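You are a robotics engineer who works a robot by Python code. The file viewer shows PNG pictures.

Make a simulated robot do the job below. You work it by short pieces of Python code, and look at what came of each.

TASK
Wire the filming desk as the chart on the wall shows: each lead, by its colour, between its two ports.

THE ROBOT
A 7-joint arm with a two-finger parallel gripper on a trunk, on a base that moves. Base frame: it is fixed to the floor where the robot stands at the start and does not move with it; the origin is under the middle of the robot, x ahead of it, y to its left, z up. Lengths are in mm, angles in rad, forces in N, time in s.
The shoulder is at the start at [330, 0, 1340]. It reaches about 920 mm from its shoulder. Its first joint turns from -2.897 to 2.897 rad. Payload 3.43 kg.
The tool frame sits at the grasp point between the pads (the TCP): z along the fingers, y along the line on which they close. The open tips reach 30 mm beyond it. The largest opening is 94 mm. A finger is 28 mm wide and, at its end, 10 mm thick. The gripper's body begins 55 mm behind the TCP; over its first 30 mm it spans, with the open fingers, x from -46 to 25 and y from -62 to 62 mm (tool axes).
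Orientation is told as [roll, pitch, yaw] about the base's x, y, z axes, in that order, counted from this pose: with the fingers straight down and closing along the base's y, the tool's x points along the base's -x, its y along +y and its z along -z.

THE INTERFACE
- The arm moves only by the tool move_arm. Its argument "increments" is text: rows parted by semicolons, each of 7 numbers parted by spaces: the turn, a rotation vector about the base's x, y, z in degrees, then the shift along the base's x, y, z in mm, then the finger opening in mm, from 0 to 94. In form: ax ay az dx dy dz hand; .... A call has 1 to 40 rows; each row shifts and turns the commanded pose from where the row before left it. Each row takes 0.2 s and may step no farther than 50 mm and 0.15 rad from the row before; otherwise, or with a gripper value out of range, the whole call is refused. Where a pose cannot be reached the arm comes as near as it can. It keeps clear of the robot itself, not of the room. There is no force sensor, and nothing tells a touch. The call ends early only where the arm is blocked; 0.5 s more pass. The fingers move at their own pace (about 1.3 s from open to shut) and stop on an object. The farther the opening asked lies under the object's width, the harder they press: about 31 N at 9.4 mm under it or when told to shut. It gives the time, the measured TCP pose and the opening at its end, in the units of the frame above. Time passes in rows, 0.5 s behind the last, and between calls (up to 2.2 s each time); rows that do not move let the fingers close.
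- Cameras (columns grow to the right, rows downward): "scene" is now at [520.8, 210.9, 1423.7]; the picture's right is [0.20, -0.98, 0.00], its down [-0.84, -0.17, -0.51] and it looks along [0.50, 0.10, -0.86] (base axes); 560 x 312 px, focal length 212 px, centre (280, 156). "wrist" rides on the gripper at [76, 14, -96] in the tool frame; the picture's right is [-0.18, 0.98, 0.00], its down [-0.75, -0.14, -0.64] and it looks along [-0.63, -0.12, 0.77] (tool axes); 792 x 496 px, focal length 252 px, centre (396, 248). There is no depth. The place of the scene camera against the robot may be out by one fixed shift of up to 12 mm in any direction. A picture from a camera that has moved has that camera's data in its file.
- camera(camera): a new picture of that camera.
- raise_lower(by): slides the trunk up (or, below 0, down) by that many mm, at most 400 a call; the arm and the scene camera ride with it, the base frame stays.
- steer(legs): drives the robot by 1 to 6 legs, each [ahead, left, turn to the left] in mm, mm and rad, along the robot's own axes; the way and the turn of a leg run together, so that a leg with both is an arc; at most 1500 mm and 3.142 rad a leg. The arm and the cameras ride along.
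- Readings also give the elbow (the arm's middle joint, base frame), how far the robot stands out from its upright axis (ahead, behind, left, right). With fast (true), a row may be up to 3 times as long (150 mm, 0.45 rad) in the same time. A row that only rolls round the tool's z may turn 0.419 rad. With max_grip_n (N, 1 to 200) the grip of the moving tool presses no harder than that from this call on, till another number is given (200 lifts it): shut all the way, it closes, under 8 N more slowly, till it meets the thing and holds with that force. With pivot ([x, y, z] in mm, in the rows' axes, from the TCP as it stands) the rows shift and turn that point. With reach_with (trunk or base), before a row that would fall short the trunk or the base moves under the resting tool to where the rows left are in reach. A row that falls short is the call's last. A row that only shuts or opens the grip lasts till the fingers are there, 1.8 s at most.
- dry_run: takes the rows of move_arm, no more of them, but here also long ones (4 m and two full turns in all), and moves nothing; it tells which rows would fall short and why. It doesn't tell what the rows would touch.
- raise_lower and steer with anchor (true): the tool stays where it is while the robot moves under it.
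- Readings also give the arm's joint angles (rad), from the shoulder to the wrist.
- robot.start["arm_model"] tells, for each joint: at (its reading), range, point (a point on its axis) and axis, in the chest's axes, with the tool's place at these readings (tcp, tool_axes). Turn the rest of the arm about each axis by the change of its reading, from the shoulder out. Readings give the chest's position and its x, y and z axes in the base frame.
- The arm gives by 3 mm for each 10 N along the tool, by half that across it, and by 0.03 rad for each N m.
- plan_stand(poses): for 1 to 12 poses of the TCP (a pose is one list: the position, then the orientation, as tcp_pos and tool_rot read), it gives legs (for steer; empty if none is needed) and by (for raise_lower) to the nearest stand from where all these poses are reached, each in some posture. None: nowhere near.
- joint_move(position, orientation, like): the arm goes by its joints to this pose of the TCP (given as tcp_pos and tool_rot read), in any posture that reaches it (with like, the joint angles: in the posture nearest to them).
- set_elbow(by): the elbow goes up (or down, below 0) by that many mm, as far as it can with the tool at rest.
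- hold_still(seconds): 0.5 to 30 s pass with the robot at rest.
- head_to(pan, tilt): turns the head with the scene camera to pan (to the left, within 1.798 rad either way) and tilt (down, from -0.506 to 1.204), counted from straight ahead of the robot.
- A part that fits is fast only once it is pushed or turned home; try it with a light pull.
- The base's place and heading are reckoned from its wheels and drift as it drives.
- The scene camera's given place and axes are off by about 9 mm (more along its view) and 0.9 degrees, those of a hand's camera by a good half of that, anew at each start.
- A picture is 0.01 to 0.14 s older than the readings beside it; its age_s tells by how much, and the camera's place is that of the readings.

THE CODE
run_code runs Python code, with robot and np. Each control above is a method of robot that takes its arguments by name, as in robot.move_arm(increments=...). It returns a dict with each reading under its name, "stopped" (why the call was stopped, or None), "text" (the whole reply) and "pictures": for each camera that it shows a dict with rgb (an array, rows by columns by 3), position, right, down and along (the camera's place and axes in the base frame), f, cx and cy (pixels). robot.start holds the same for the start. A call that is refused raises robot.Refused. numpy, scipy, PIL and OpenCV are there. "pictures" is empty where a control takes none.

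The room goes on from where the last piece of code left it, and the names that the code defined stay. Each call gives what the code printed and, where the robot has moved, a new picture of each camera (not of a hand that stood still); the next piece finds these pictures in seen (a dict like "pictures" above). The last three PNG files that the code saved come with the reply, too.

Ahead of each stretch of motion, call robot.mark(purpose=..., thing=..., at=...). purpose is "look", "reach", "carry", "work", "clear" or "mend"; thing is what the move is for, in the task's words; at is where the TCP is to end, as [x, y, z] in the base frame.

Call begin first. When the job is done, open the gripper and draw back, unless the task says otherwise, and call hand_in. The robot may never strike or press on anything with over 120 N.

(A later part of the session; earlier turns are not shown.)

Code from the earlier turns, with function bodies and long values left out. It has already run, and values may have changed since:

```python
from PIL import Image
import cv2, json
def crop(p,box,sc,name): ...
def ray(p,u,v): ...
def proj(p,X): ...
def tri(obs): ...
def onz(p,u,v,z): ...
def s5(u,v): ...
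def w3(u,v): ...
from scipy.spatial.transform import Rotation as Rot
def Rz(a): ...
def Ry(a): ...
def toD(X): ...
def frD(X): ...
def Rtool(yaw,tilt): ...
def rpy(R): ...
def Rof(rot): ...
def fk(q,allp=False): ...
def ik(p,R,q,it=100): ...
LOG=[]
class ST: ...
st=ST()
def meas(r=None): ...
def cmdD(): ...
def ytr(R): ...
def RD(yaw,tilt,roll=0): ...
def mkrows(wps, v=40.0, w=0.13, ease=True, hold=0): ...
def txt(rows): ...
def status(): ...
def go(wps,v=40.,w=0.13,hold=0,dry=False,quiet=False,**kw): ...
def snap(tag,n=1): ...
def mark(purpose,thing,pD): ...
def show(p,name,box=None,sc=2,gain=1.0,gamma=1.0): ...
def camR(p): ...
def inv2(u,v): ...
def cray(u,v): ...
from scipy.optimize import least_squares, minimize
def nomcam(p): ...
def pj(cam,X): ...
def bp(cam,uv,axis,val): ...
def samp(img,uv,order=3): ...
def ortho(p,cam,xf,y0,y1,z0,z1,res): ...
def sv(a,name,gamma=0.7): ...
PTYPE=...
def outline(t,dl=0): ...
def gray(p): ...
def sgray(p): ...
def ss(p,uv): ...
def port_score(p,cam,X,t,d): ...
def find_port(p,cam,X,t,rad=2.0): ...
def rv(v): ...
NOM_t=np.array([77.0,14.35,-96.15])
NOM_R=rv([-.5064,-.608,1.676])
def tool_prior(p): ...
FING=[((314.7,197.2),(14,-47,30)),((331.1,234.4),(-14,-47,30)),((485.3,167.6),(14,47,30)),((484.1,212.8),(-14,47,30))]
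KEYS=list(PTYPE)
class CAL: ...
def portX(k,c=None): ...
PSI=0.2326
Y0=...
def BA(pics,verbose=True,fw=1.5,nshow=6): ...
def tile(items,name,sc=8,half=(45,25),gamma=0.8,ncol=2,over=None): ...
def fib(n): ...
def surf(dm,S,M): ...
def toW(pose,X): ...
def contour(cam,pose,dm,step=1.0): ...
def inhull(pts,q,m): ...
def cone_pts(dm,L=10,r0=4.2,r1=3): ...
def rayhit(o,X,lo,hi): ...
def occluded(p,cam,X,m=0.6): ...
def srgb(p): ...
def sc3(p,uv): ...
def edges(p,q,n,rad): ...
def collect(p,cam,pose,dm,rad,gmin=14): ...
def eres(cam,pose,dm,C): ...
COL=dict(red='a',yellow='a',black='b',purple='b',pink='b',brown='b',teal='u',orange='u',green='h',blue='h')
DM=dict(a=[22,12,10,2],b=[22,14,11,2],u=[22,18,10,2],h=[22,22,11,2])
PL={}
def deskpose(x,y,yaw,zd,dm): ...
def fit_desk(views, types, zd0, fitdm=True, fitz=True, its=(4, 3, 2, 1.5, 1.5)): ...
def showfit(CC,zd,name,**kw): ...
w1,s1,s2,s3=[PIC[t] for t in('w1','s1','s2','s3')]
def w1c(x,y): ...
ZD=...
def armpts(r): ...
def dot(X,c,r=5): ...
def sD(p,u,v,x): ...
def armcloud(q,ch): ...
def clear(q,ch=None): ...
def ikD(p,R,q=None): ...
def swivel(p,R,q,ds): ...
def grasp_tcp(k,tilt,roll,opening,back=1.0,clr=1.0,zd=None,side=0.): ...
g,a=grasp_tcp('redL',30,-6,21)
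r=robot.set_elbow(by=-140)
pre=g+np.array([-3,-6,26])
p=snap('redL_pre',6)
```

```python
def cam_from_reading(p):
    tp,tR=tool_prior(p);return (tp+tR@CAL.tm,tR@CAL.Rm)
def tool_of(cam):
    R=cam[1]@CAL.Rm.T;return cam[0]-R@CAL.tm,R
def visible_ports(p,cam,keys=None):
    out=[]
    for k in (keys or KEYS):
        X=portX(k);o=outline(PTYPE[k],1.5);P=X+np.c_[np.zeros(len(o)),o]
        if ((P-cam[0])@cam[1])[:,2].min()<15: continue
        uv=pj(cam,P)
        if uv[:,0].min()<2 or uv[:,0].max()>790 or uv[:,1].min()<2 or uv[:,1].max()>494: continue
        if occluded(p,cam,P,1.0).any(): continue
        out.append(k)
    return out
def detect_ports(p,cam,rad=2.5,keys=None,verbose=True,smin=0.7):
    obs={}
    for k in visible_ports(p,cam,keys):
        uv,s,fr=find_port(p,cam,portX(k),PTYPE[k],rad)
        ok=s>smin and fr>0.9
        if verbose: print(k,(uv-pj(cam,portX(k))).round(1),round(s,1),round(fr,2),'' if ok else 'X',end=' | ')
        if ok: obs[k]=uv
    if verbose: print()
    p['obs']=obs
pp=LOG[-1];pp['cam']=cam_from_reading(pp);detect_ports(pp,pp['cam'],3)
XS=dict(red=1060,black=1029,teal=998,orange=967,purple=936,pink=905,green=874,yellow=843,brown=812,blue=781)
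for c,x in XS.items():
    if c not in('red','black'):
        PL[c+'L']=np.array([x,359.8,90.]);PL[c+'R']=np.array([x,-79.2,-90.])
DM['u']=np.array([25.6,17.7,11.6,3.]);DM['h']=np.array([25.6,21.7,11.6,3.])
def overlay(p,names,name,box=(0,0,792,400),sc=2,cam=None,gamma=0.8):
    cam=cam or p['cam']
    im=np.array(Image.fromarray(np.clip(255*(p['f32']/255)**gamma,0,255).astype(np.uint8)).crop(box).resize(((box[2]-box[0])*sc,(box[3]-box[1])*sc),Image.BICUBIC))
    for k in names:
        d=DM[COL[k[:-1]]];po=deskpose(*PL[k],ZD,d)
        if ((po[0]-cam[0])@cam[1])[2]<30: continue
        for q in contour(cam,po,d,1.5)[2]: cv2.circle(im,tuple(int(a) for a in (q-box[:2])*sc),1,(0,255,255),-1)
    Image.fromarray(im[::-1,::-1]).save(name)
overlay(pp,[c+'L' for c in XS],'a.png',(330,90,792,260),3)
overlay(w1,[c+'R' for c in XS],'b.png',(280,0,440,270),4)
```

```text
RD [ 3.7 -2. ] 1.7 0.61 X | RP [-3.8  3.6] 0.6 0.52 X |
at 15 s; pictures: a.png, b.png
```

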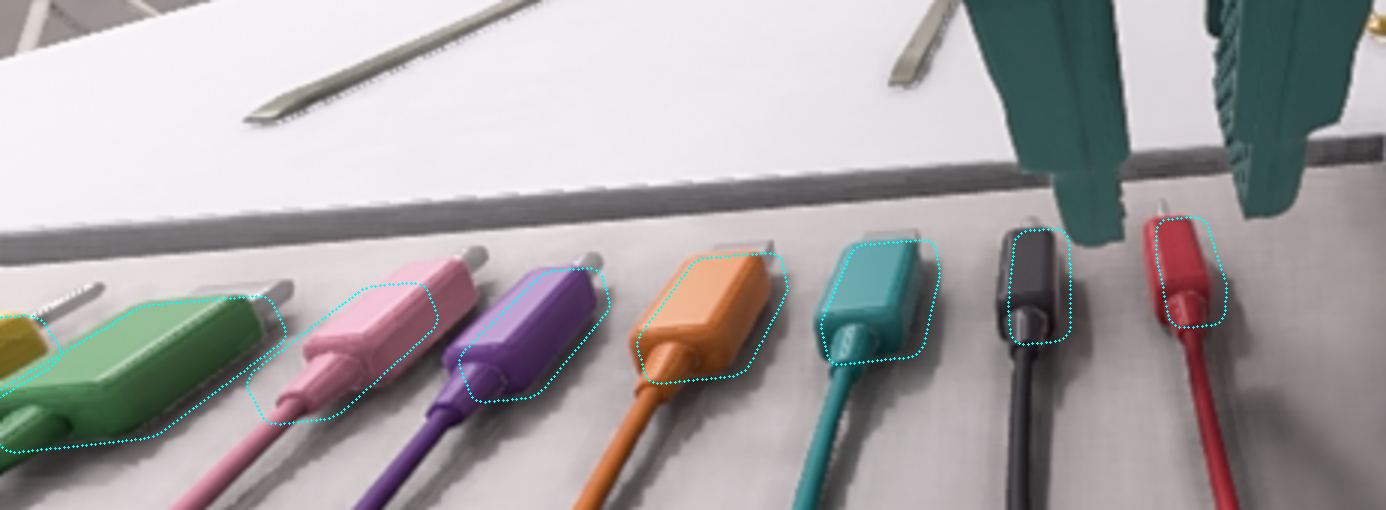

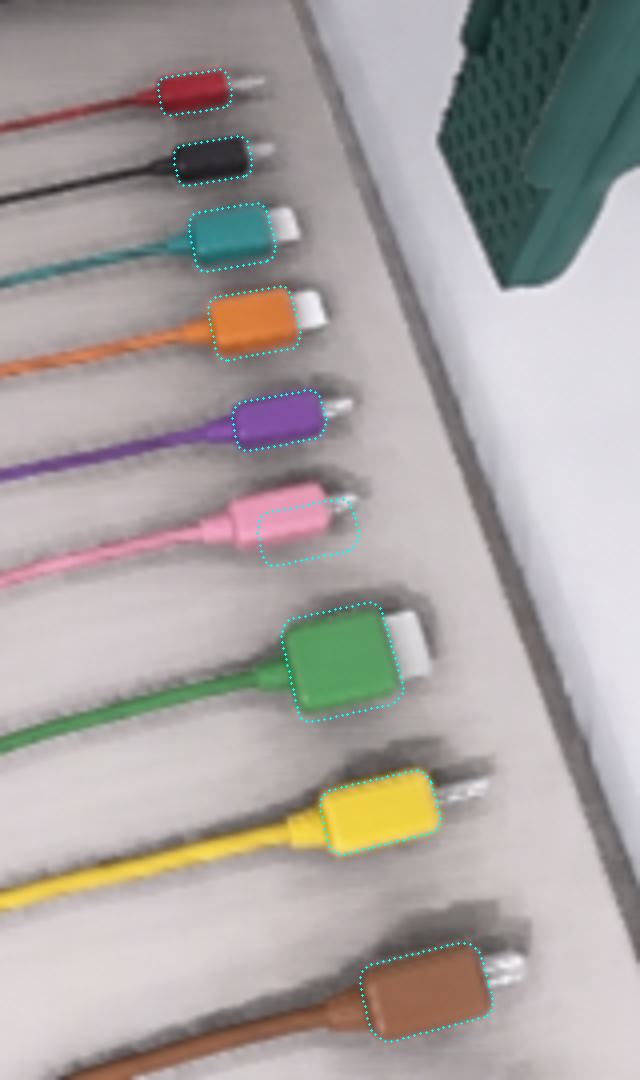

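```python
from scipy.sparse import lil_matrix
pp['obs']={}
for k,uv in dict(RC=(1385,715),RP=(1137,499),RD=(1024,402),RM=(958,344)).items():
    X=bp(pp['cam'],inv2(*uv),0,CAL.xf-2.5);u2,s,fr=find_port(pp,pp['cam'],X,PTYPE[k],1.5);pp['obs'][k]=u2;print(k,u2-inv2(*uv),s,fr)
def pnp(p,verbose=True,sp=1.0,sr=0.2,prior=None):
    tp,tR=prior or tool_prior(p);ks=list(p['obs'])
    def cam(e):
        R=rv(e[3:]/100)@tR;return (tp+e[:3]+R@CAL.tm,R@CAL.Rm)
    def res(e): return np.r_[e[:3]/sp,e[3:]/sr,((pj(cam(e),[portX(k) for k in ks])-np.array([p['obs'][k] for k in ks])).ravel()/0.12) if ks else []]
    s=least_squares(res,np.zeros(6),loss='soft_l1',f_scale=2.);p['cam']=cam(s.x);p['e']=s.x
    if verbose: print('pnp',p['tag'],s.x,'n',len(ks),'res',(res(s.x)[6:]*0.12).round(2) if ks else '')
pnp(pp,sp=3,sr=0.3)
PL['pinkL']=np.array([911.,366.8,90]);PL['pinkR']=np.array([911.,-72.3,-90])
TY=['a','b','u','h']
def FBA(pics,views,its=(3,2,1.5),fw=1.5,sp=0.5,sr=0.15,verbose=True):
    global ZD
    pr=[tool_prior(p) for p in pics];names=list(views);y0=np.array([Y0[k] for k in KEYS],float)
    o1=32;o2=o1+16;o3=o2+3*len(names)
    x=np.zeros(o3+6*len(pics))
    x[:3]=CAL.tm-NOM_t;x[3:6]=Rot.from_matrix(NOM_R.T@CAL.Rm).as_rotvec()*100;x[6:12]=[CAL.xf,CAL.sl*100,CAL.zl,CAL.zu,CAL.sz*100,ZD];x[12:32]=[CAL.py[k] for k in KEYS]
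    x[o1:o2]=np.concatenate([DM[t] for t in TY]);x[o2:o3]=np.concatenate([PL[k] for k in names])
    for i,p in enumerate(pics):
        tp,tR=tool_of(p['cam']);x[o3+6*i:o3+6*i+6]=np.r_[tp-pr[i][0],Rot.from_matrix(tR@pr[i][1].T).as_rotvec()*100]
    x0=x.copy()
    def un(x):
        c=ST();c.tm=NOM_t+x[:3];c.Rm=NOM_R@rv(x[3:6]/100);c.xf=x[6];c.sl=x[7]/100;c.zl=x[8];c.zu=x[9];c.sz=x[10]/100;c.py=dict(zip(KEYS,x[12:32]))
        dm={t:x[o1+4*i:o1+4*i+4] for i,t in enumerate(TY)};pl={k:x[o2+3*i:o2+3*i+3] for i,k in enumerate(names)};cams={}
        for i,p in enumerate(pics):
            e=x[o3+6*i:o3+6*i+6];tR=rv(e[3:]/100)@pr[i][1];cams[p['tag']]=(pr[i][0]+e[:3]+tR@c.tm,tR@c.Rm)
        return c,x[11],dm,pl,cams
    for rad in its:
        c,zd,dm,pl,cams=un(x);CC=[]
        for k in names:
            d=dm[COL[k[:-1]]]
            for p in views[k]: CC.append((k,p,collect(p,cams[p['tag']],deskpose(*pl[k],zd,d),d,rad)))
        def res(x):
            c,zd,dm,pl,cams=un(x)
            out=[x[:3]/5,x[3:6]/0.6,x[10:11]/0.03,(x[12:32]-y0)/20,(x[o1:o3]-x0[o1:o3])/3,(dm['a']-dm['b'])/0.05,(dm['u']-dm['a'])[[0,3]]/0.2,(dm['h']-dm['a'])[[0,3]]/0.2]
            for i,p in enumerate(pics):
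                e=x[o3+6*i:o3+6*i+6];out+=[e[:3]/sp,e[3:]/sr];ks=list(p['obs'])
                if ks: out.append((pj(cams[p['tag']],[portX(k,c) for k in ks])-np.array([p['obs'][k] for k in ks])).ravel()/0.12)
            for k,p,C in CC:
                d=dm[COL[k[:-1]]];out.append(eres(cams[p['tag']],deskpose(*pl[k],zd,d),d,C)/0.6)
            for uv,X in FING: out.append((pj((c.tm,c.Rm),X)-uv)/fw)
            return np.concatenate(out)
        s=least_squares(res,x,loss='soft_l1',f_scale=1.5,x_scale='jac',max_nfev=12);x=s.x
    c,zd,dm,pl,cams=un(x);ZD=zd;PL.update({k:v.copy() for k,v in pl.items()});DM.update({k:v.copy() for k,v in dm.items()})
    for a,b in c.__dict__.items(): setattr(CAL,a,b)
    sd=np.sqrt(np.diag(np.linalg.inv(s.jac.T@s.jac)))
    for i,p in enumerate(pics):
        p['cam']=cams[p['tag']];ks=list(p['obs'])
        print(p['tag'],x[o3+6*i:o3+6*i+6],'rms',(pj(p['cam'],[portX(k) for k in ks])-np.array([p['obs'][k] for k in ks])).std().round(3) if ks else '')
    print('x',x[:12],'\nsd',sd[:12]);print({k:round(float(v),2) for k,v in c.py.items()});print(DM)
    if verbose:
        for k in names: print(k,PL[k],[eres(p['cam'],deskpose(*PL[k],zd,DM[COL[k[:-1]]]),DM[COL[k[:-1]]],C).std().round(2).item() for kk,p,C in CC if kk==k])
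    print('fing',res(x)[-2*len(FING):]*fw)
    return CC
VIEWS=dict(redL=[s3,w1,pp],blackL=[s3,w1,pp],redR=[s1,s2,w1],blackR=[s1,s2,w1],tealL=[pp],orangeL=[pp],purpleL=[pp],pinkL=[pp],greenL=[pp],tealR=[w1,s2],orangeR=[w1],purpleR=[w1],pinkR=[w1],greenR=[w1],yellowR=[w1],brownR=[w1])
CC=FBA([w1,s1,s2,s3,pp],VIEWS,its=(4,3,2,1.5))
overlay(pp,[c+'L' for c in XS],'a.png',(330,90,792,260),3)
show(pp,'b.png',(340,140,480,240),10,gamma=0.7)
```

```text
RC [5.78 4.63] 4.058547195029868 1.0
RP [ 0.19 -0.22] 3.9991625736543552 1.0
RD [0.26 0.32] 3.3326108961314347 1.0
RM [0.29 0.1 ] 1.6080020653799387 1.0
pnp redL_pre [ 2.83 -1.59  0.31  0.12 -0.01 -0.09] n 4 res [-0.01  0.02  0.03 -0.08  0.    0.07 -0.03 -0.  ]
w1 [-0.2  -0.07 -0.15 -0.07  0.07 -0.04] rms 0.127
s1 [ 0.41  0.12 -0.09  0.13 -0.01  0.23] rms 0.044
s2 [-0.34  0.21  0.08  0.12  0.   -0.02] rms 0.049
s3 [-0.01  0.33 -0.16 -0.13 -0.04  0.03] rms 0.038
redL_pre [ 0.97 -0.42  0.34  0.02 -0.06 -0.08] rms 0.041
x [  -2.64   -4.26   -3.14    0.3     0.37   -0.29 1119.41   -0.25  836.94  916.06   -0.01  799.05] 
sd [0.38 0.4  0.63 0.1  0.15 0.11 0.57 0.15 0.69 0.64 0.03 0.73]
{'MV': 360.0, 'MP': 315.6, 'DD': 238.47, 'LP': 162.53, 'MO': 85.36, 'CV': 26.28, 'CP': -11.71, 'CS': -49.91, 'RM': 369.61, 'RD': 331.59, 'RP': 293.55, 'RC': 255.56, 'HA': 199.54, 'HB': 161.42, 'HC': 123.45, 'HD': 85.43, 'HE': 47.31, 'XP': -7.81, 'XM': -47.88, 'XO': -88.02}
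{'a': array([25.48, 11.56, 11.72,  2.97]), 'b': array([25.49, 11.53, 11.74,  2.96]), 'u': array([25.58, 15.78, 11.84,  3.  ]), 'h': array([25.33, 23.06, 11.72,  3.21])}
redL [1058.22  359.42   90.41] [0.16, 0.13, 0.29]
blackL [1027.11  359.44   90.25] [0.14, 0.13, 0.2]
redR [1059.12  -78.8   -89.81] [0.12, 0.13, 0.11]
blackR [1028.06  -79.    -89.93] [0.15, 0.14, 0.13]
tealL [996.31 359.09  90.41] [0.2]
orangeL [965.39 358.92  90.59] [0.22]
purpleL [934.05 359.18  88.64] [0.35]
pinkL [910.86 364.16  74.69] [0.66]
greenL [873.59 359.12  87.54] [0.34]
tealR [996.9  -78.95 -90.11] [0.18, 0.19]
orangeR [966.   -79.57 -89.97] [0.21]
purpleR [934.79 -79.18 -90.72] [0.25]
pinkR [910.03 -73.23 -93.02] [0.54]
greenR [875.08 -79.74 -88.25] [0.42]
yellowR [841.74 -79.6  -89.51] [0.18]
brownR [810.65 -79.5  -89.7 ] [0.24]
fing [ 1.32 -0.24  1.47  1.2  -0.58  0.61 -1.37  0.14]
at 15 s; pictures: a.png, b.png
```

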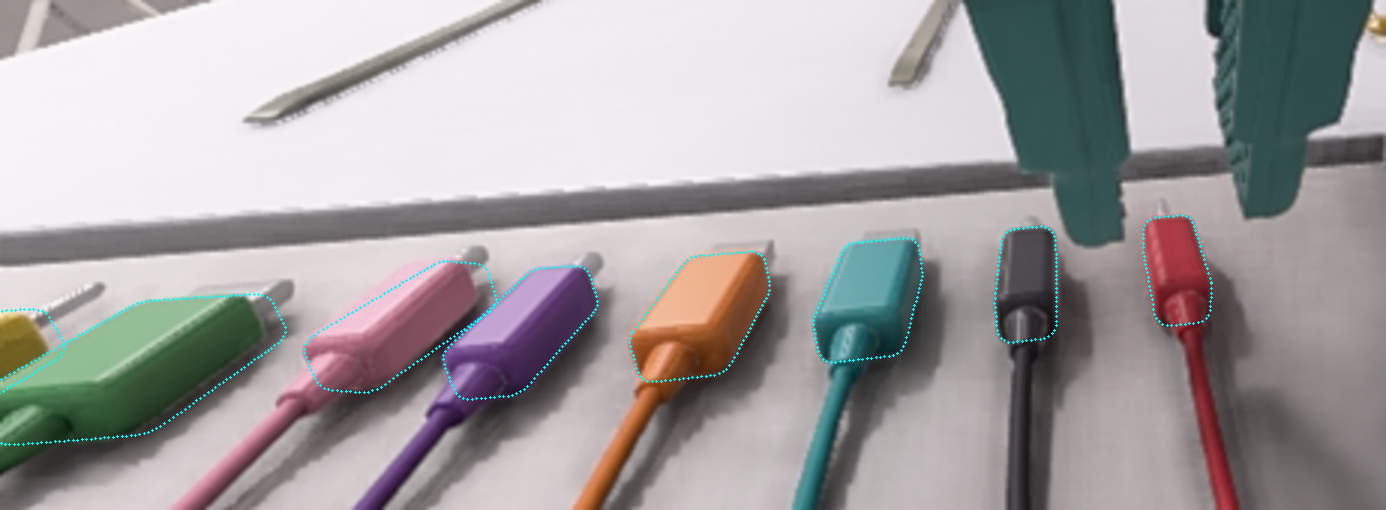

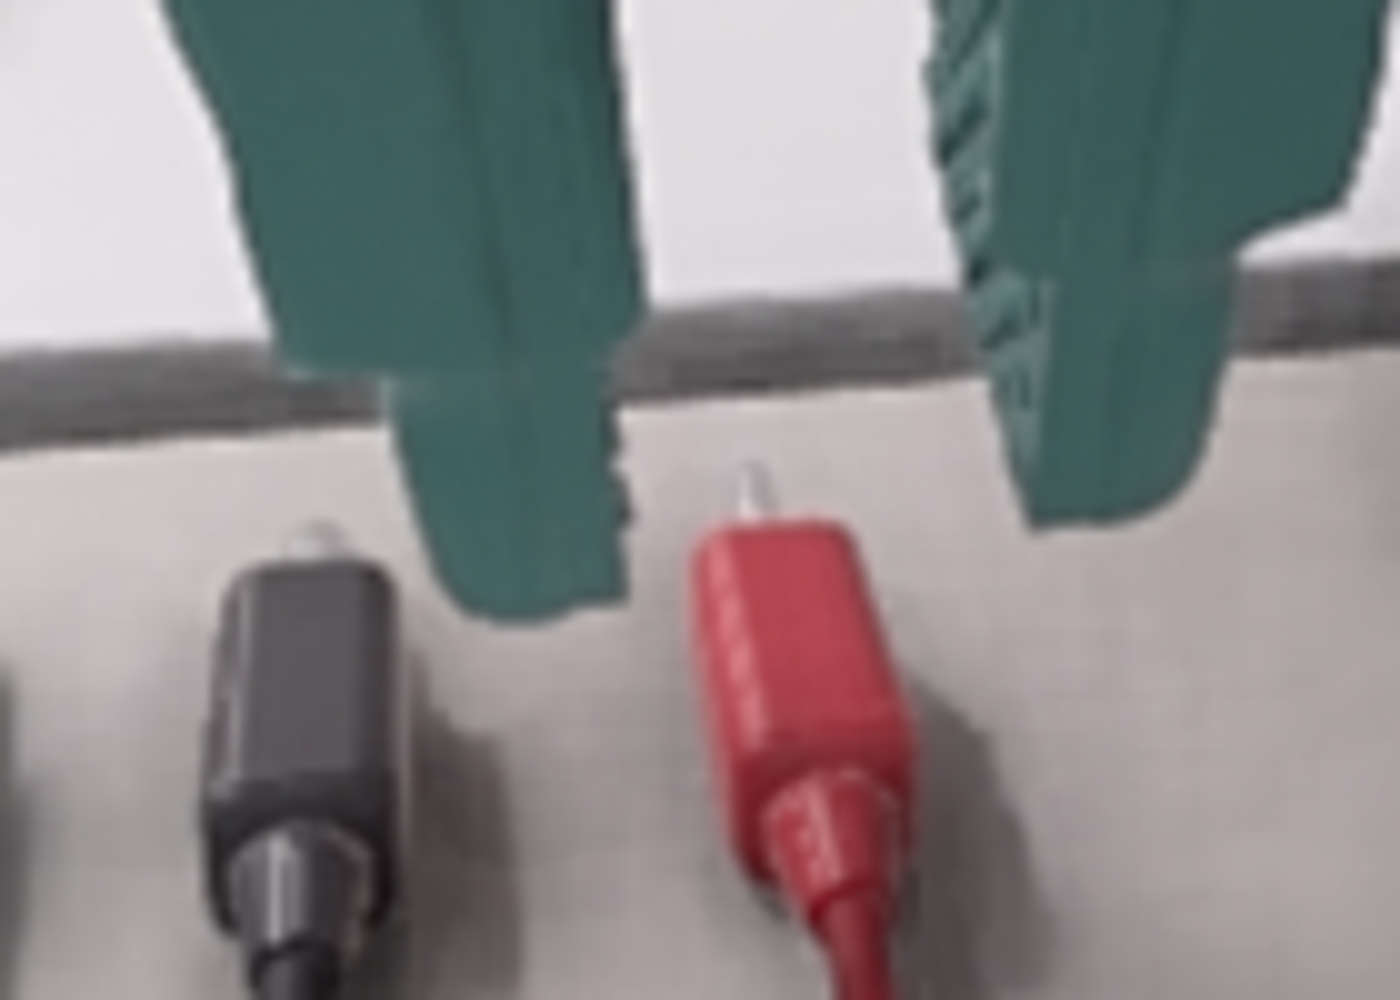

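```python
FING=[((314.7,197.2),(14,-47.65,30)),((331.1,234.4),(-14,-47.65,30)),((485.3,167.6),(14,47.65,30)),((484.1,212.8),(-14,47.65,30)),((417.2,180),(14,10.85,30)),((377.2,187),(14,-10.85,30))]
DM['h']=np.array([25.5,20.7,11.7,3.])
for k in('pinkL','pinkR','greenL'): VIEWS.pop(k)
PL['greenR']=np.array([873,-79.5,-90.])
CC=FBA([w1,s1,s2,s3,pp],VIEWS,its=(2,1.5),sp=0.7,sr=0.18,fw=1.0)
tp,tR=tool_of(pp['cam']);print('vision tool',tp,ytr(tR),'cmd',cmdD()[0],ytr(cmdD()[1]))
g,a=grasp_tcp('redL',30,-6,21);print(g,a)
```

```text
w1 [-0.36 -0.14 -0.38 -0.05  0.03 -0.05] rms 0.13
s1 [ 0.41  0.1  -0.04  0.17  0.01  0.23] rms 0.045
s2 [-0.4   0.1   0.12  0.15  0.01 -0.01] rms 0.049
s3 [-0.07  0.19 -0.1  -0.11 -0.02  0.03] rms 0.038
redL_pre [ 0.67 -0.26  0.4   0.02 -0.18 -0.08] rms 0.038
x [  -2.5    -4.16   -3.38    0.27    0.38   -0.32 1119.     -0.27  837.28  916.34   -0.01  799.35] 
sd [0.32 0.31 0.53 0.11 0.17 0.12 0.59 0.17 0.63 0.56 0.03 0.67]
{'MV': 360.0, 'MP': 315.51, 'DD': 238.42, 'LP': 162.53, 'MO': 85.41, 'CV': 26.37, 'CP': -11.59, 'CS': -49.77, 'RM': 369.47, 'RD': 331.47, 'RP': 293.46, 'RC': 255.49, 'HA': 199.52, 'HB': 161.43, 'HC': 123.48, 'HD': 85.49, 'HE': 47.39, 'XP': -7.68, 'XM': -47.72, 'XO': -87.84}
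{'a': array([25.5 , 11.58, 11.68,  2.97]), 'b': array([25.5 , 11.57, 11.71,  2.95]), 'u': array([25.57, 15.77, 11.81,  3.01]), 'h': array([25.53, 18.98, 13.28,  2.98])}
redL [1057.87  359.32   90.39] [0.16, 0.13, 0.28]
blackL [1026.78  359.32   90.26] [0.13, 0.12, 0.24]
redR [1058.86  -78.67  -89.78] [0.12, 0.13, 0.12]
blackR [1027.8   -78.87  -89.86] [0.15, 0.14, 0.12]
tealL [996.02 358.81  90.51] [0.2]
orangeL [965.18 358.58  90.71] [0.22]
purpleL [933.96 358.73  88.92] [0.36]
tealR [996.66 -78.85 -90.07] [0.18, 0.18]
orangeR [965.75 -79.47 -89.99] [0.21]
purpleR [934.53 -79.12 -90.81] [0.25]
greenR [872.73 -79.16 -89.77] [0.23]
yellowR [841.58 -79.5  -89.44] [0.17]
brownR [810.54 -79.42 -89.65] [0.24]
fing [ 0.24 -0.11  0.46  1.23  0.34  0.46 -0.58 -0.06 -0.64 -0.19  0.55 -0.59]
vision tool [1053.61  338.74  859.05] [89.75 30.19 -5.86] cmd [1053.9   338.63  860.05] [90.03 30.   -6.  ]
[1054.85  344.12  834.87] (np.float64(90.38718779555367), 30, -6)
at 15 s; pictures: none, as the robot has not moved
```

```python
def bias_from(p):
    tp,tR=tool_of(p['cam']);pc,Rc=toD(p['cmd'][0]),Rz(-PSI)@p['cmd'][1]
    st.bp=tp-pc;st.ba=ytr(tR)-ytr(Rc);return st.bp,st.ba
def wp(p,a,g=None): return (np.asarray(p,float)-st.bp,np.asarray(a,float)-st.ba,g)
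print(bias_from(pp))
g,a=grasp_tcp('redL',30,-6,21,clr=1.0)
go([wp(g,a,21)],v=14,hold=1)
def look(tag,n=4,rad=2.5,keys=None,verbose=True):
    p=snap(tag,n);pc,Rc=cmdD();tR=RD(*(ytr(Rc)+st.ba));tp=pc+st.bp
    p['cam']=(tp+tR@CAL.tm,tR@CAL.Rm)
    detect_ports(p,p['cam'],rad,keys,verbose);pnp(p,verbose)
    if p['obs']:
        ks=list(p['obs'])
    tp,tR=tool_of(p['cam']);print('vision tool',tp,ytr(tR),'- cmd',tp-pc,ytr(tR)-ytr(Rc))
    return p
p=look('redL_low');overlay(p,['redL','blackL','tealL'],'a.png',(340,130,540,260),7)
```

```text
(array([-0.29,  0.11, -1.  ]), array([-0.28,  0.19,  0.14]))
t 16.0 tcpD [1055.29  345.65  834.6 ] [90.77 29.91 -5.92] err [ 0.15  1.64 -1.27] [0.1  0.1  0.22] grip 20.5 stop None q [-0.838, 0.588, 0.85, 1.264, 0.087, -1.555, -1.557]
RD [-1.7 -0.7] 4.3 1.0  | RP [-3.3 -2. ] 4.4 1.0  | 
pnp redL_low [ 0.08 -0.13  0.26  0.   -0.01  0.  ] n 2 res [ 0.  0. -0. -0.]
vision tool [1055.09  345.45  834.52] [90.68 29.93 -6.  ] - cmd [-0.05  1.44 -1.35] [0.01 0.12 0.13]
at 16 s; pictures: scene, wrist, a.png
```

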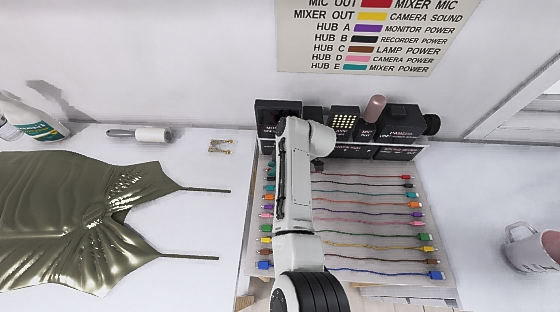

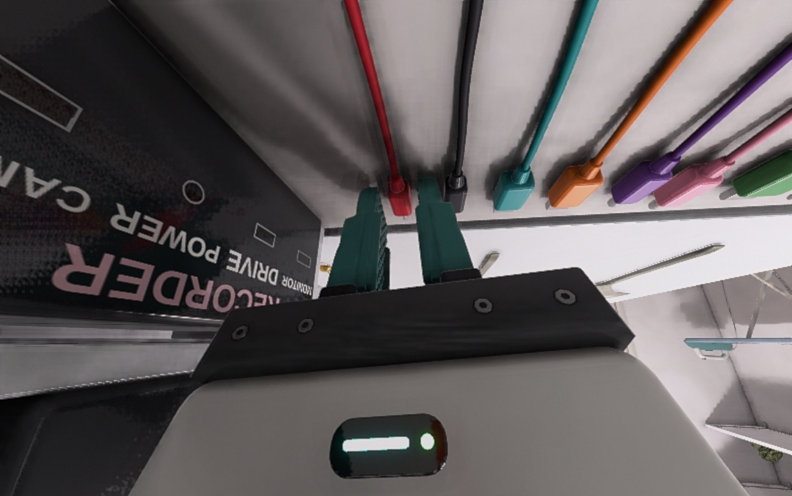

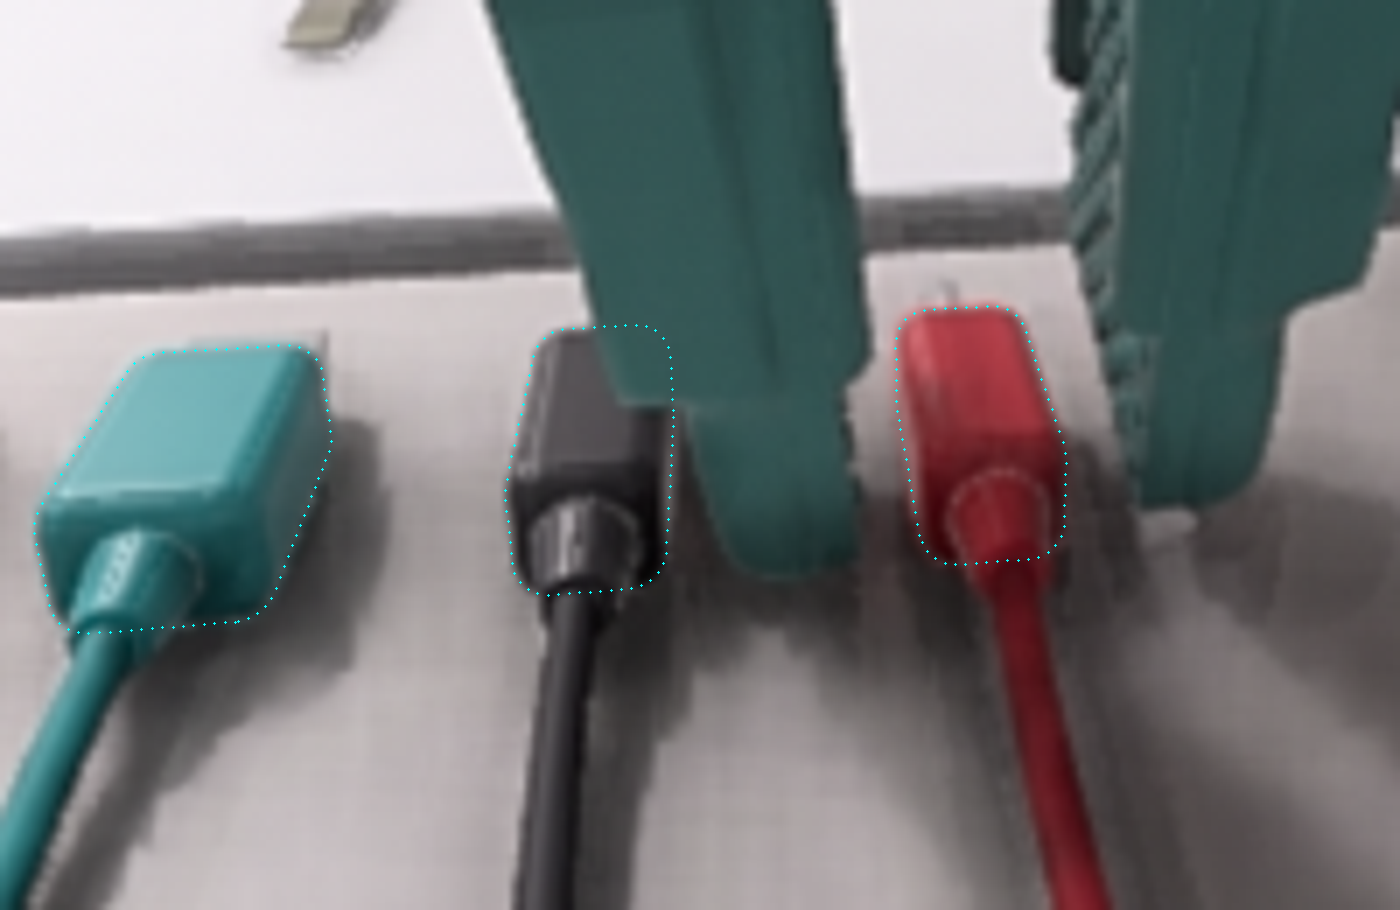

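```python
bias_from(p)
g,a=grasp_tcp('redL',30,-6,21,clr=0.8,back=1.5)
def close(g=0):
    r=robot.move_arm(increments='0 0 0 0 0 0 %.1f'%g);st.r=r;st.g=g;status()
go([wp(g,a,21)],v=14)
close()
p=look('redL_grip');print(g);overlay(p,['redL','blackL','tealL'],'a.png',(340,130,540,260),7)
```

```text
t 16.5 tcpD [1056.23  342.66  835.  ] [90.56 29.98 -6.06] err [ 1.3   0.48 -1.02] [0.18 0.1  0.07] grip 20.5 stop None q [-0.834, 0.586, 0.85, 1.267, 0.091, -1.557, -1.56]
t 17.5 tcpD [1055.27  342.06  835.1 ] [90.14 29.91 -5.92] err [ 0.34 -0.11 -0.92] [-0.24  0.03  0.22] grip 10.7 stop None q [-0.836, 0.585, 0.853, 1.274, 0.089, -1.559, -1.553]
RD [3.8 0.5] 4.0 1.0  | RP [6.9 2.1] 4.5 1.0  | 
pnp redL_grip [ 0.1  -0.95  0.23  0.09 -0.01 -0.04] n 2 res [-0.01  0.05  0.01 -0.03]
vision tool [1055.12  341.39  835.41] [90.11 30.01 -5.97] - cmd [ 0.19 -0.79 -0.61] [-0.27  0.13  0.16]
[1054.88  343.62  834.67]
at 18 s; pictures: scene, wrist, a.png
```

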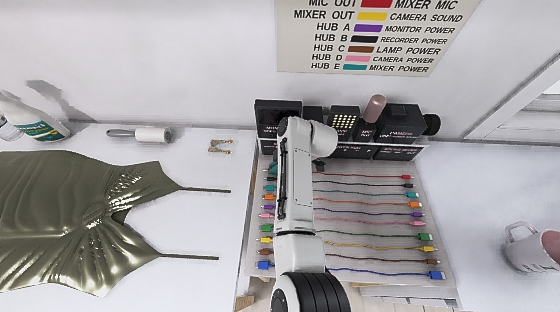

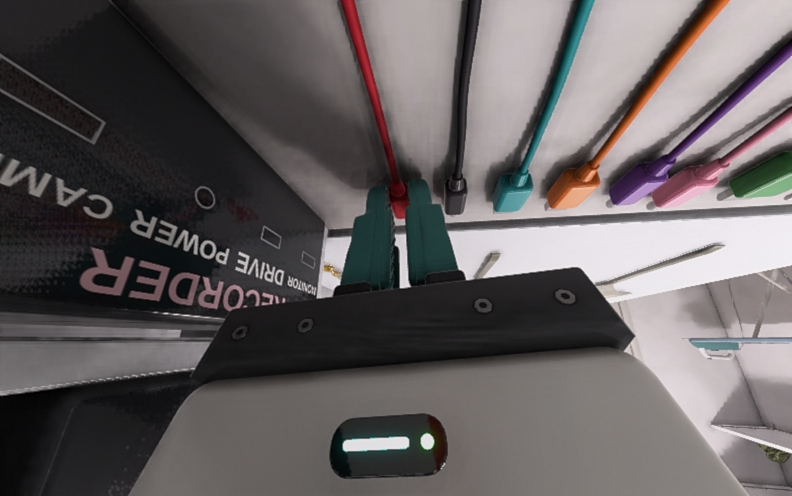

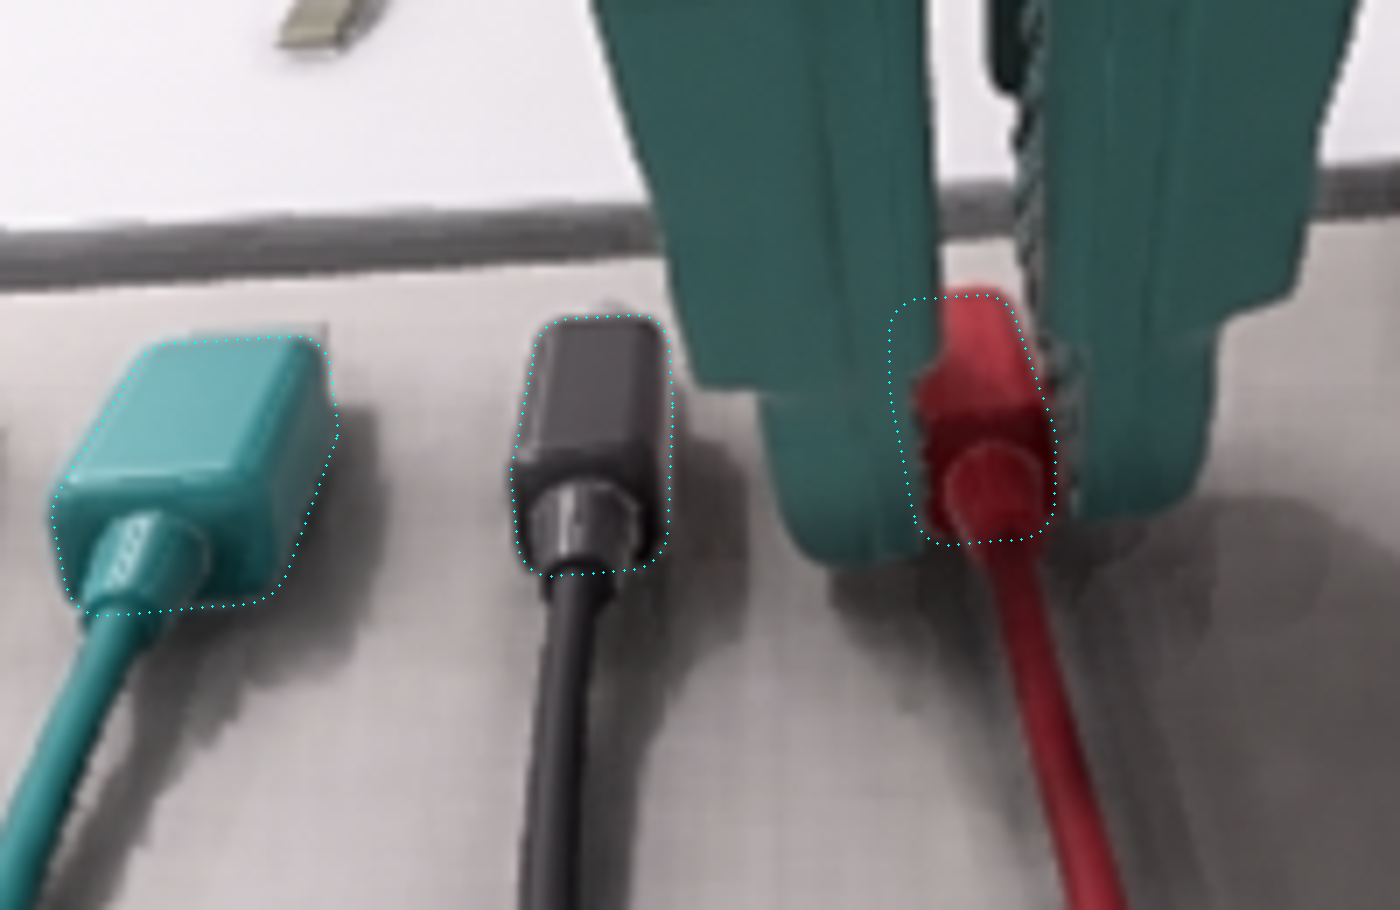

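```python
def occluded(p,cam,X,m=0.6):
    Xt=((X-cam[0])@cam[1])@CAL.Rm.T+CAL.tm;g=p['grip']/2+0.6;o=np.zeros(len(X),bool)
    for s in(1,-1):
        for lo,hi in(([-14-m,g-m*0.5,-60],[14+m,g+10+m,30+m]),([13,g-1.2-m,-60],[17.5+m,g+15+m,20+m]),([-17.5-m,g,-60],[17.5+m,g+15+m,20+m]),([-17.5-m,g,-60],[17.5+m,g+24+m,-5])):
            lo=np.array(lo,float);hi=np.array(hi,float)
            if s<0: lo[1],hi[1]=-hi[1],-lo[1]
            o|=rayhit(CAL.tm,Xt,lo,hi)
    o|=rayhit(CAL.tm,Xt,np.array([-46,-50,-120.]),np.array([26,50,-54.]))
    return o
def refine_cam(p,names,sp=1.0,sr=0.2,its=(2,1.5),prior=None):
    tp,tR=prior or tool_prior(p);ks=list(p['obs'])
    def cam(e):
        R=rv(e[3:]/100)@tR;return (tp+e[:3]+R@CAL.tm,R@CAL.Rm)
    a,b=tool_of(p['cam']);e=np.r_[a-tp,Rot.from_matrix(b@tR.T).as_rotvec()*100]
    for rad in its:
        CC=[(deskpose(*PL[k],ZD,DM[COL[k[:-1]]]),DM[COL[k[:-1]]]) for k in names];CC=[(po,d,collect(p,cam(e),po,d,rad)) for po,d in CC]
        def res(e):
            c=cam(e);return np.concatenate([e[:3]/sp,e[3:]/sr]+([(pj(c,[portX(k) for k in ks])-np.array([p['obs'][k] for k in ks])).ravel()/0.12] if ks else [])+[eres(c,po,d,C)/0.6 for po,d,C in CC])
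        e=least_squares(res,e,loss='soft_l1',f_scale=1.5).x
    p['cam']=cam(e);tp,tR=tool_of(p['cam']);print('refined',e,tp,ytr(tR),[eres(cam(e),po,d,C).std().round(2).item() for po,d,C in CC])
def hand_prior(p,k):
    # plug pose in the tool frame: where it lay, centred and squared by the pads
    tp,tR=tool_of(p['cam']);d=DM[COL[k[:-1]]];c,A=deskpose(*PL[k],ZD,d)
    roll=abs(np.radians(ytr(tR)[2]));c=c+[0,0,(d[1]/2-2)*np.sin(roll)]
    ct=tR.T@(c-tp);ct[1]=0;ax=tR.T@A[:,0];ax[1]=0;ax/=np.linalg.norm(ax);y=np.array([0,1.,0])
    return ct,np.c_[ax,y,np.cross(ax,y)]
def fit_hand(p,H0,t,sig=(0.5,0.2,0.5,3,1.0,0.7),its=(2.5,1.5,1.5),name=None):
    d=DM[t];cam=(CAL.tm,CAL.Rm);sig=np.array(sig,float)
    def pose(e): return H0[0]+H0[1]@e[:3],H0[1]@rv(np.radians(e[3:]))
    e=np.zeros(6)
    for rad in its:
        C=collect(p,cam,pose(e),d,rad,gmin=10)
        s=least_squares(lambda e:np.r_[e/sig,eres(cam,pose(e),d,C)/0.45],e,loss='soft_l1',f_scale=1.5);e=s.x
    print('in hand: d',e,'sd',np.sqrt(np.diag(np.linalg.inv(s.jac.T@s.jac))),'n',len(C[0]),'rms',eres(cam,pose(e),d,C).std().round(2))
    p['_ov']=[(contour(cam,pose(e),d,1)[2],(0,255,255)),(C[2],(255,255,0))];p['_c']=pj(cam,pose(e)[0])
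    if name: tile([(p,p['_c'])],name,sc=12,half=(40,36),ncol=1,over=[p['_ov']],gamma=0.7)
    return pose(e)
plow,pg=LOG[-2],LOG[-1]
refine_cam(plow,['redL','blackL','tealL','orangeL']);refine_cam(pg,['blackL','tealL','orangeL'])
H0=hand_prior(pg,'redL');print(H0)
H=fit_hand(pg,H0,'a',name='a.png')
```

```text
refined [-0.09 -0.24  0.26 -0.07 -0.16 -0.15] [1054.92  345.34  834.52] [90.6  29.89 -6.09] [0.39, 0.14, 0.26, 0.26]
refined [ 0.25 -0.78 -0.02  0.05 -0.26 -0.14] [1055.27  341.56  835.16] [90.06 29.98 -6.12] [0.7, 0.54, 0.65]
(array([-0.55,  0.  , 34.59]), array([[-0.87,  0.  , -0.5 ],
       [ 0.  ,  1.  ,  0.  ],
       [ 0.5 ,  0.  , -0.87]]))
in hand: d [-0.04  0.    0.02 -0.29 -0.17  0.49] sd [0.45 0.13 0.26 2.44 0.97 0.7 ] n 22 rms 0.43
at 18 s; pictures: a.png
```

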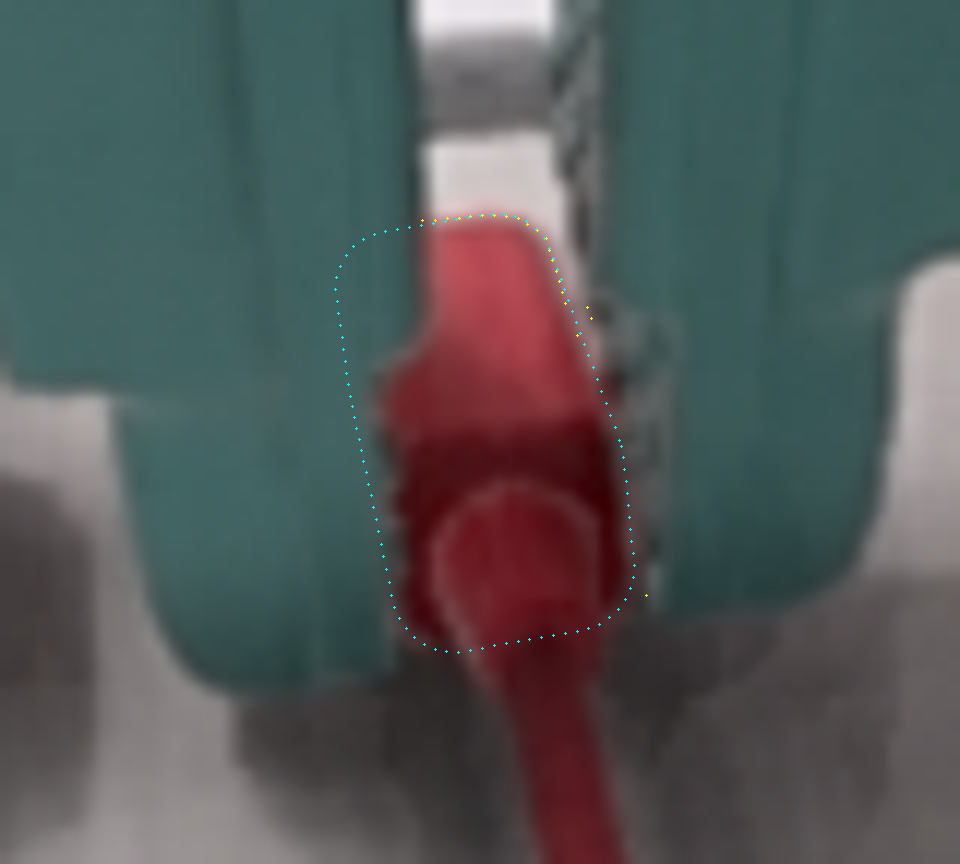

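```python
print('audio',bp(s3['cam'],(557-82/8,110-208/8),2,ZD+6)-[*PL['redL'][:2],0],bp(s1['cam'],(350-607/8,130-(522-400)/8),2,ZD+6)-[*PL['redR'][:2],0])
print('barrel',bp(s3['cam'],(583-(812-720)/8,58-205/8),2,ZD+6)-[*PL['blackL'][:2],0],bp(s1['cam'],(327-(1330-720)/8,89-(528-400)/8),2,ZD+6)-[*PL['blackR'][:2],0])
print('hdmi',bp(w1['cam'],(397-505/8,130-(965-800)/8),2,ZD+7)-[*PL['greenR'][:2],0])
print('usb',bp(w1['cam'],w1c(1298,469),2,ZD+7)-[*PL['orangeR'][:2],0])
def tool_for(port,H,t,gap,dy=0,dz=0):
    # tool pose with the plug body's front `gap` before the rim, on the port's axis
    A=Rz(-CAL.sl);R=A@H[1].T;a=ytr(R)
    if t in 'ab':
        ax=H[1][:,0];s=least_squares(lambda v:RD(v[0],v[1],0)@ax-A[:,0],a[:2]).x;a=np.r_[s,0];R=RD(*a)
    c=portX(port)-A[:,0]*(gap+13)+[0,dy,dz]
    return c-R@H[0],a
hv,a=tool_for('MO',H,'a',24);print(hv,a)
bias_from(pg);st.bp=np.array([0,0,-1.]);st.ba=np.array([-.2,0,.1])
mark('carry','red lead to MIC OUT',tool_for('MO',H,'a',0)[0])
p0=cmdD()[0]
go([(p0+[-3,-3,30],(90,30,-6),0),([1040,240,925],(40,30,-2),0),wp(hv+[-8,15,2],a+[3,0,0],0),wp(hv,a,0)],v=35,hold=1)
p=look('redL_hov')
H2=fit_hand(p,H,'a',name='b.png');show(p,'a.png',(150,0,650,330),3,gamma=0.7)
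```

```text
audio [ -0.43  26.88 805.35] [  0.46 -27.88 805.35]
barrel [ -0.33  22.48 805.35] [ -0.13 -22.79 805.35]
hdmi [ -0.25 -21.87 806.35]
usb [  1.06 -21.94 806.35]
[1064.6    85.41  946.07] [-0.33 29.77  0.  ]
t 21.1 tcpD [1067.28   84.77  944.3 ] [-0.21 29.62 -0.1 ] err [ 2.68 -0.65 -2.77] [-0.07 -0.15  0.  ] grip 10.7 stop None q [-0.888, 0.665, 1.246, 1.751, -0.414, -1.461, -0.506]
MP [-2.1  4.4] 0.5 0.55 X | DD [5.4 0.8] 3.2 1.0  | LP [2.7 0.9] 4.0 1.0  | CP [-3.  1.] 1.8 1.0  | CS [-3.2  0.9] 1.1 0.85 X | RD [ 2.9 -0.4] 0.6 0.73 X | RP [-2.2  3.4] 0.4 0.32 X | RC [ 3.9 -0.9] 2.9 1.0  | HA [ 2.9 -0.9] 2.9 1.0  | HB [ 1.9 -0.7] 2.6 1.0  | HC [ 0.8 -0.7] 2.6 1.0  | HD [-0.2 -0.6] 2.2 1.0  | HE [-0.8 -0.6] 2.9 1.0  | XP [-1.8 -0.7] 2.4 1.0  | XM [-2.7 -0.5] 1.8 1.0  | XO [0.2 0.8] 0.2 0.6 X | 
pnp redL_hov [ 0.24  0.1  -0.4   0.08  0.04  0.07] n 11 res [ 0.04 -0.03 -0.09 -0.07  0.24 -0.06  0.24  0.04 -0.15  0.14 -0.16 -0.01  0.07 -0.01  0.2  -0.04 -0.07  0.01 -0.15  0.09 -0.09 -0.02]
vision tool [1068.21   85.11  943.87] [-0.16 29.58 -0.07] - cmd [ 3.61 -0.3  -3.2 ] [-0.03 -0.19  0.03]
in hand: d [ 0.16  0.33 -0.03 -0.34 -0.03 -0.08] sd [0.46 0.15 0.28 2.42 0.94 0.63] n 31 rms 0.11
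at 21 s; pictures: scene, wrist, b.png, a.png
```

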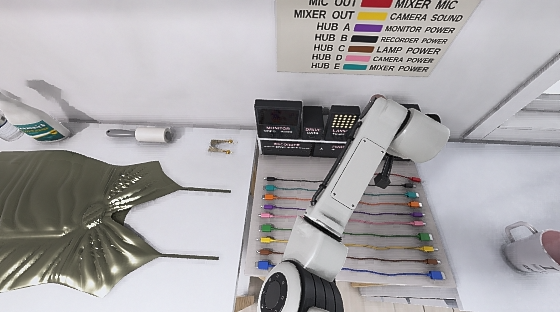

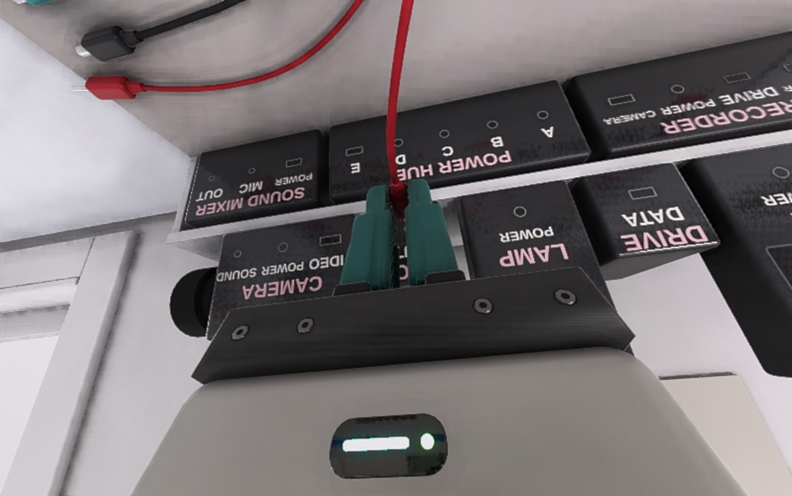

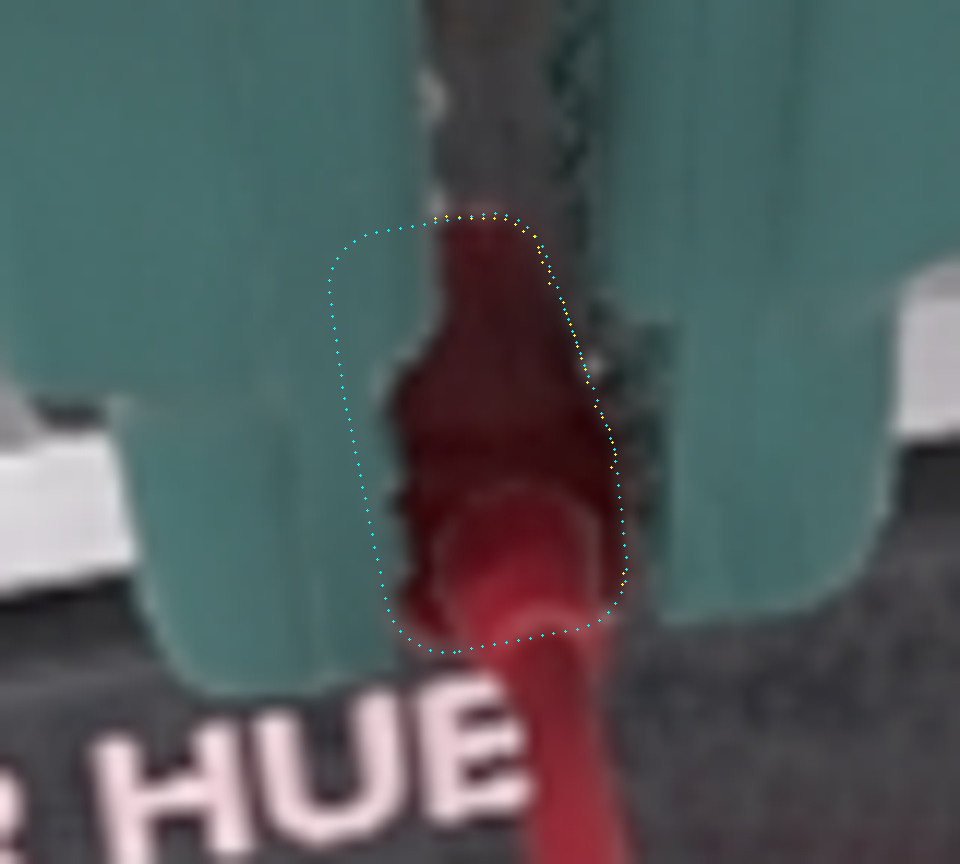

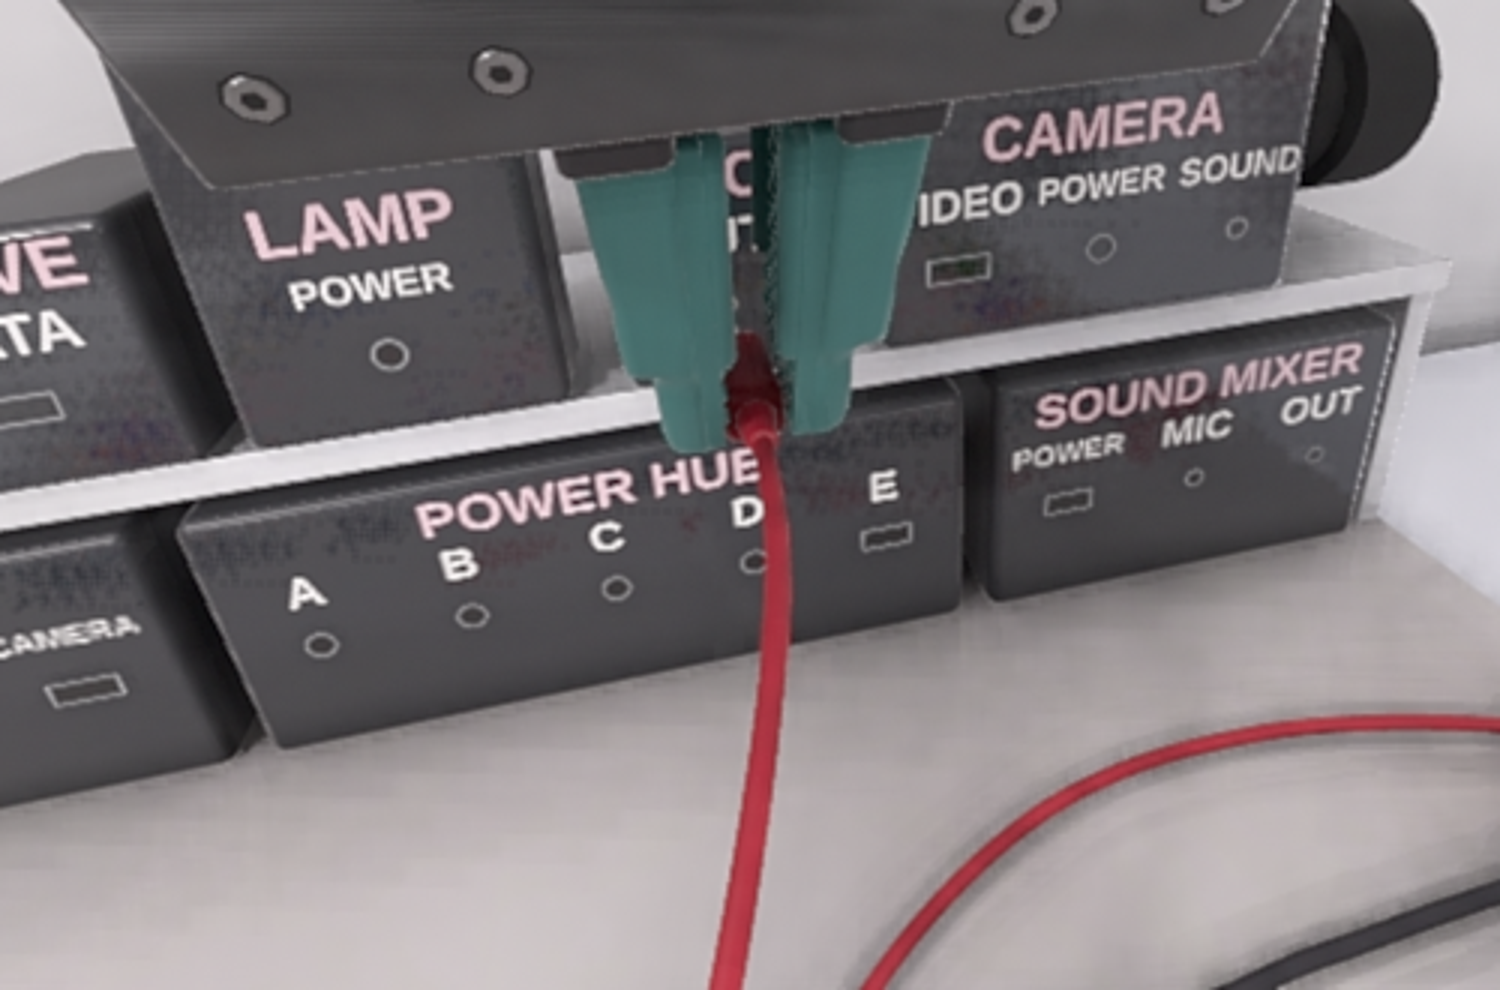

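```python
def look(tag,n=3,rad=2.0,keys=None,verbose=False):
    p=snap(tag,n);pc,Rc=cmdD();p['cam']=cam_from_reading(p)
    detect_ports(p,p['cam'],rad,keys,False);pnp(p,False)
    if len(p['obs'])>=2:
        detect_ports(p,p['cam'],0.75,keys,verbose);pnp(p,False)
        for it in range(3):
            ks=list(p['obs'])
            if len(ks)<4:break
            d=np.linalg.norm(pj(p['cam'],[portX(k) for k in ks])-np.array([p['obs'][k] for k in ks]),axis=1)
            if d.max()<0.45:break
            p['obs'].pop(ks[d.argmax()]);pnp(p,False)
    ks=list(p['obs']);rms=(pj(p['cam'],[portX(k) for k in ks])-np.array([p['obs'][k] for k in ks])).std() if ks else np.nan
    tp,tR=tool_of(p['cam']);print('  vis',tp,ytr(tR),'-cmd',tp-pc,ytr(tR)-ytr(Rc),'-read',p['e'][:3],'n',len(ks),'rms %.2f'%rms)
    return p
for i in range(3):
    st.r=robot.hold_still(seconds=0.5);status();print(toD(st.r['chest position']),st.r['trunk travel left (down, up)']);p=look('redL_hov%d'%i)
```

```text
t 21.6 tcpD [1067.16   85.1   944.2 ] [-0.01 29.56 -0.05] err [ 2.56 -0.31 -2.87] [ 0.13 -0.21  0.05] grip 10.7 stop None q [-0.89, 0.665, 1.246, 1.751, -0.414, -1.461, -0.506]
[ 529.43  124.82 1339.6 ] [-535.0, 75.0]
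  vis [1068.28   85.48  943.81] [-0.12 29.58 -0.13] -cmd [ 3.68  0.07 -3.26] [ 0.01 -0.2  -0.03] -read [ 0.44  0.18 -0.4 ] n 15 rms 0.08
t 22.1 tcpD [1067.16   85.1   944.2 ] [-0.01 29.56 -0.05] err [ 2.56 -0.31 -2.87] [ 0.13 -0.21  0.05] grip 10.7 stop None q [-0.89, 0.665, 1.246, 1.751, -0.414, -1.461, -0.506]
[ 529.43  124.82 1339.6 ] [-535.0, 75.0]
  vis [1068.25   85.51  943.79] [-0.11 29.57 -0.13] -cmd [ 3.65  0.09 -3.28] [ 0.02 -0.2  -0.03] -read [ 0.45  0.18 -0.4 ] n 15 rms 0.08
t 22.6 tcpD [1067.16   85.1   944.2 ] [-0.01 29.56 -0.05] err [ 2.56 -0.31 -2.87] [ 0.13 -0.21  0.05] grip 10.7 stop None q [-0.89, 0.665, 1.246, 1.751, -0.414, -1.461, -0.506]
[ 529.43  124.82 1339.6 ] [-535.0, 75.0]
  vis [1068.24   85.54  943.77] [-0.11 29.57 -0.12] -cmd [ 3.64  0.13 -3.3 ] [ 0.02 -0.2  -0.02] -read [ 0.45  0.21 -0.43] n 15 rms 0.08
at 23 s; pictures: scene, wrist
```

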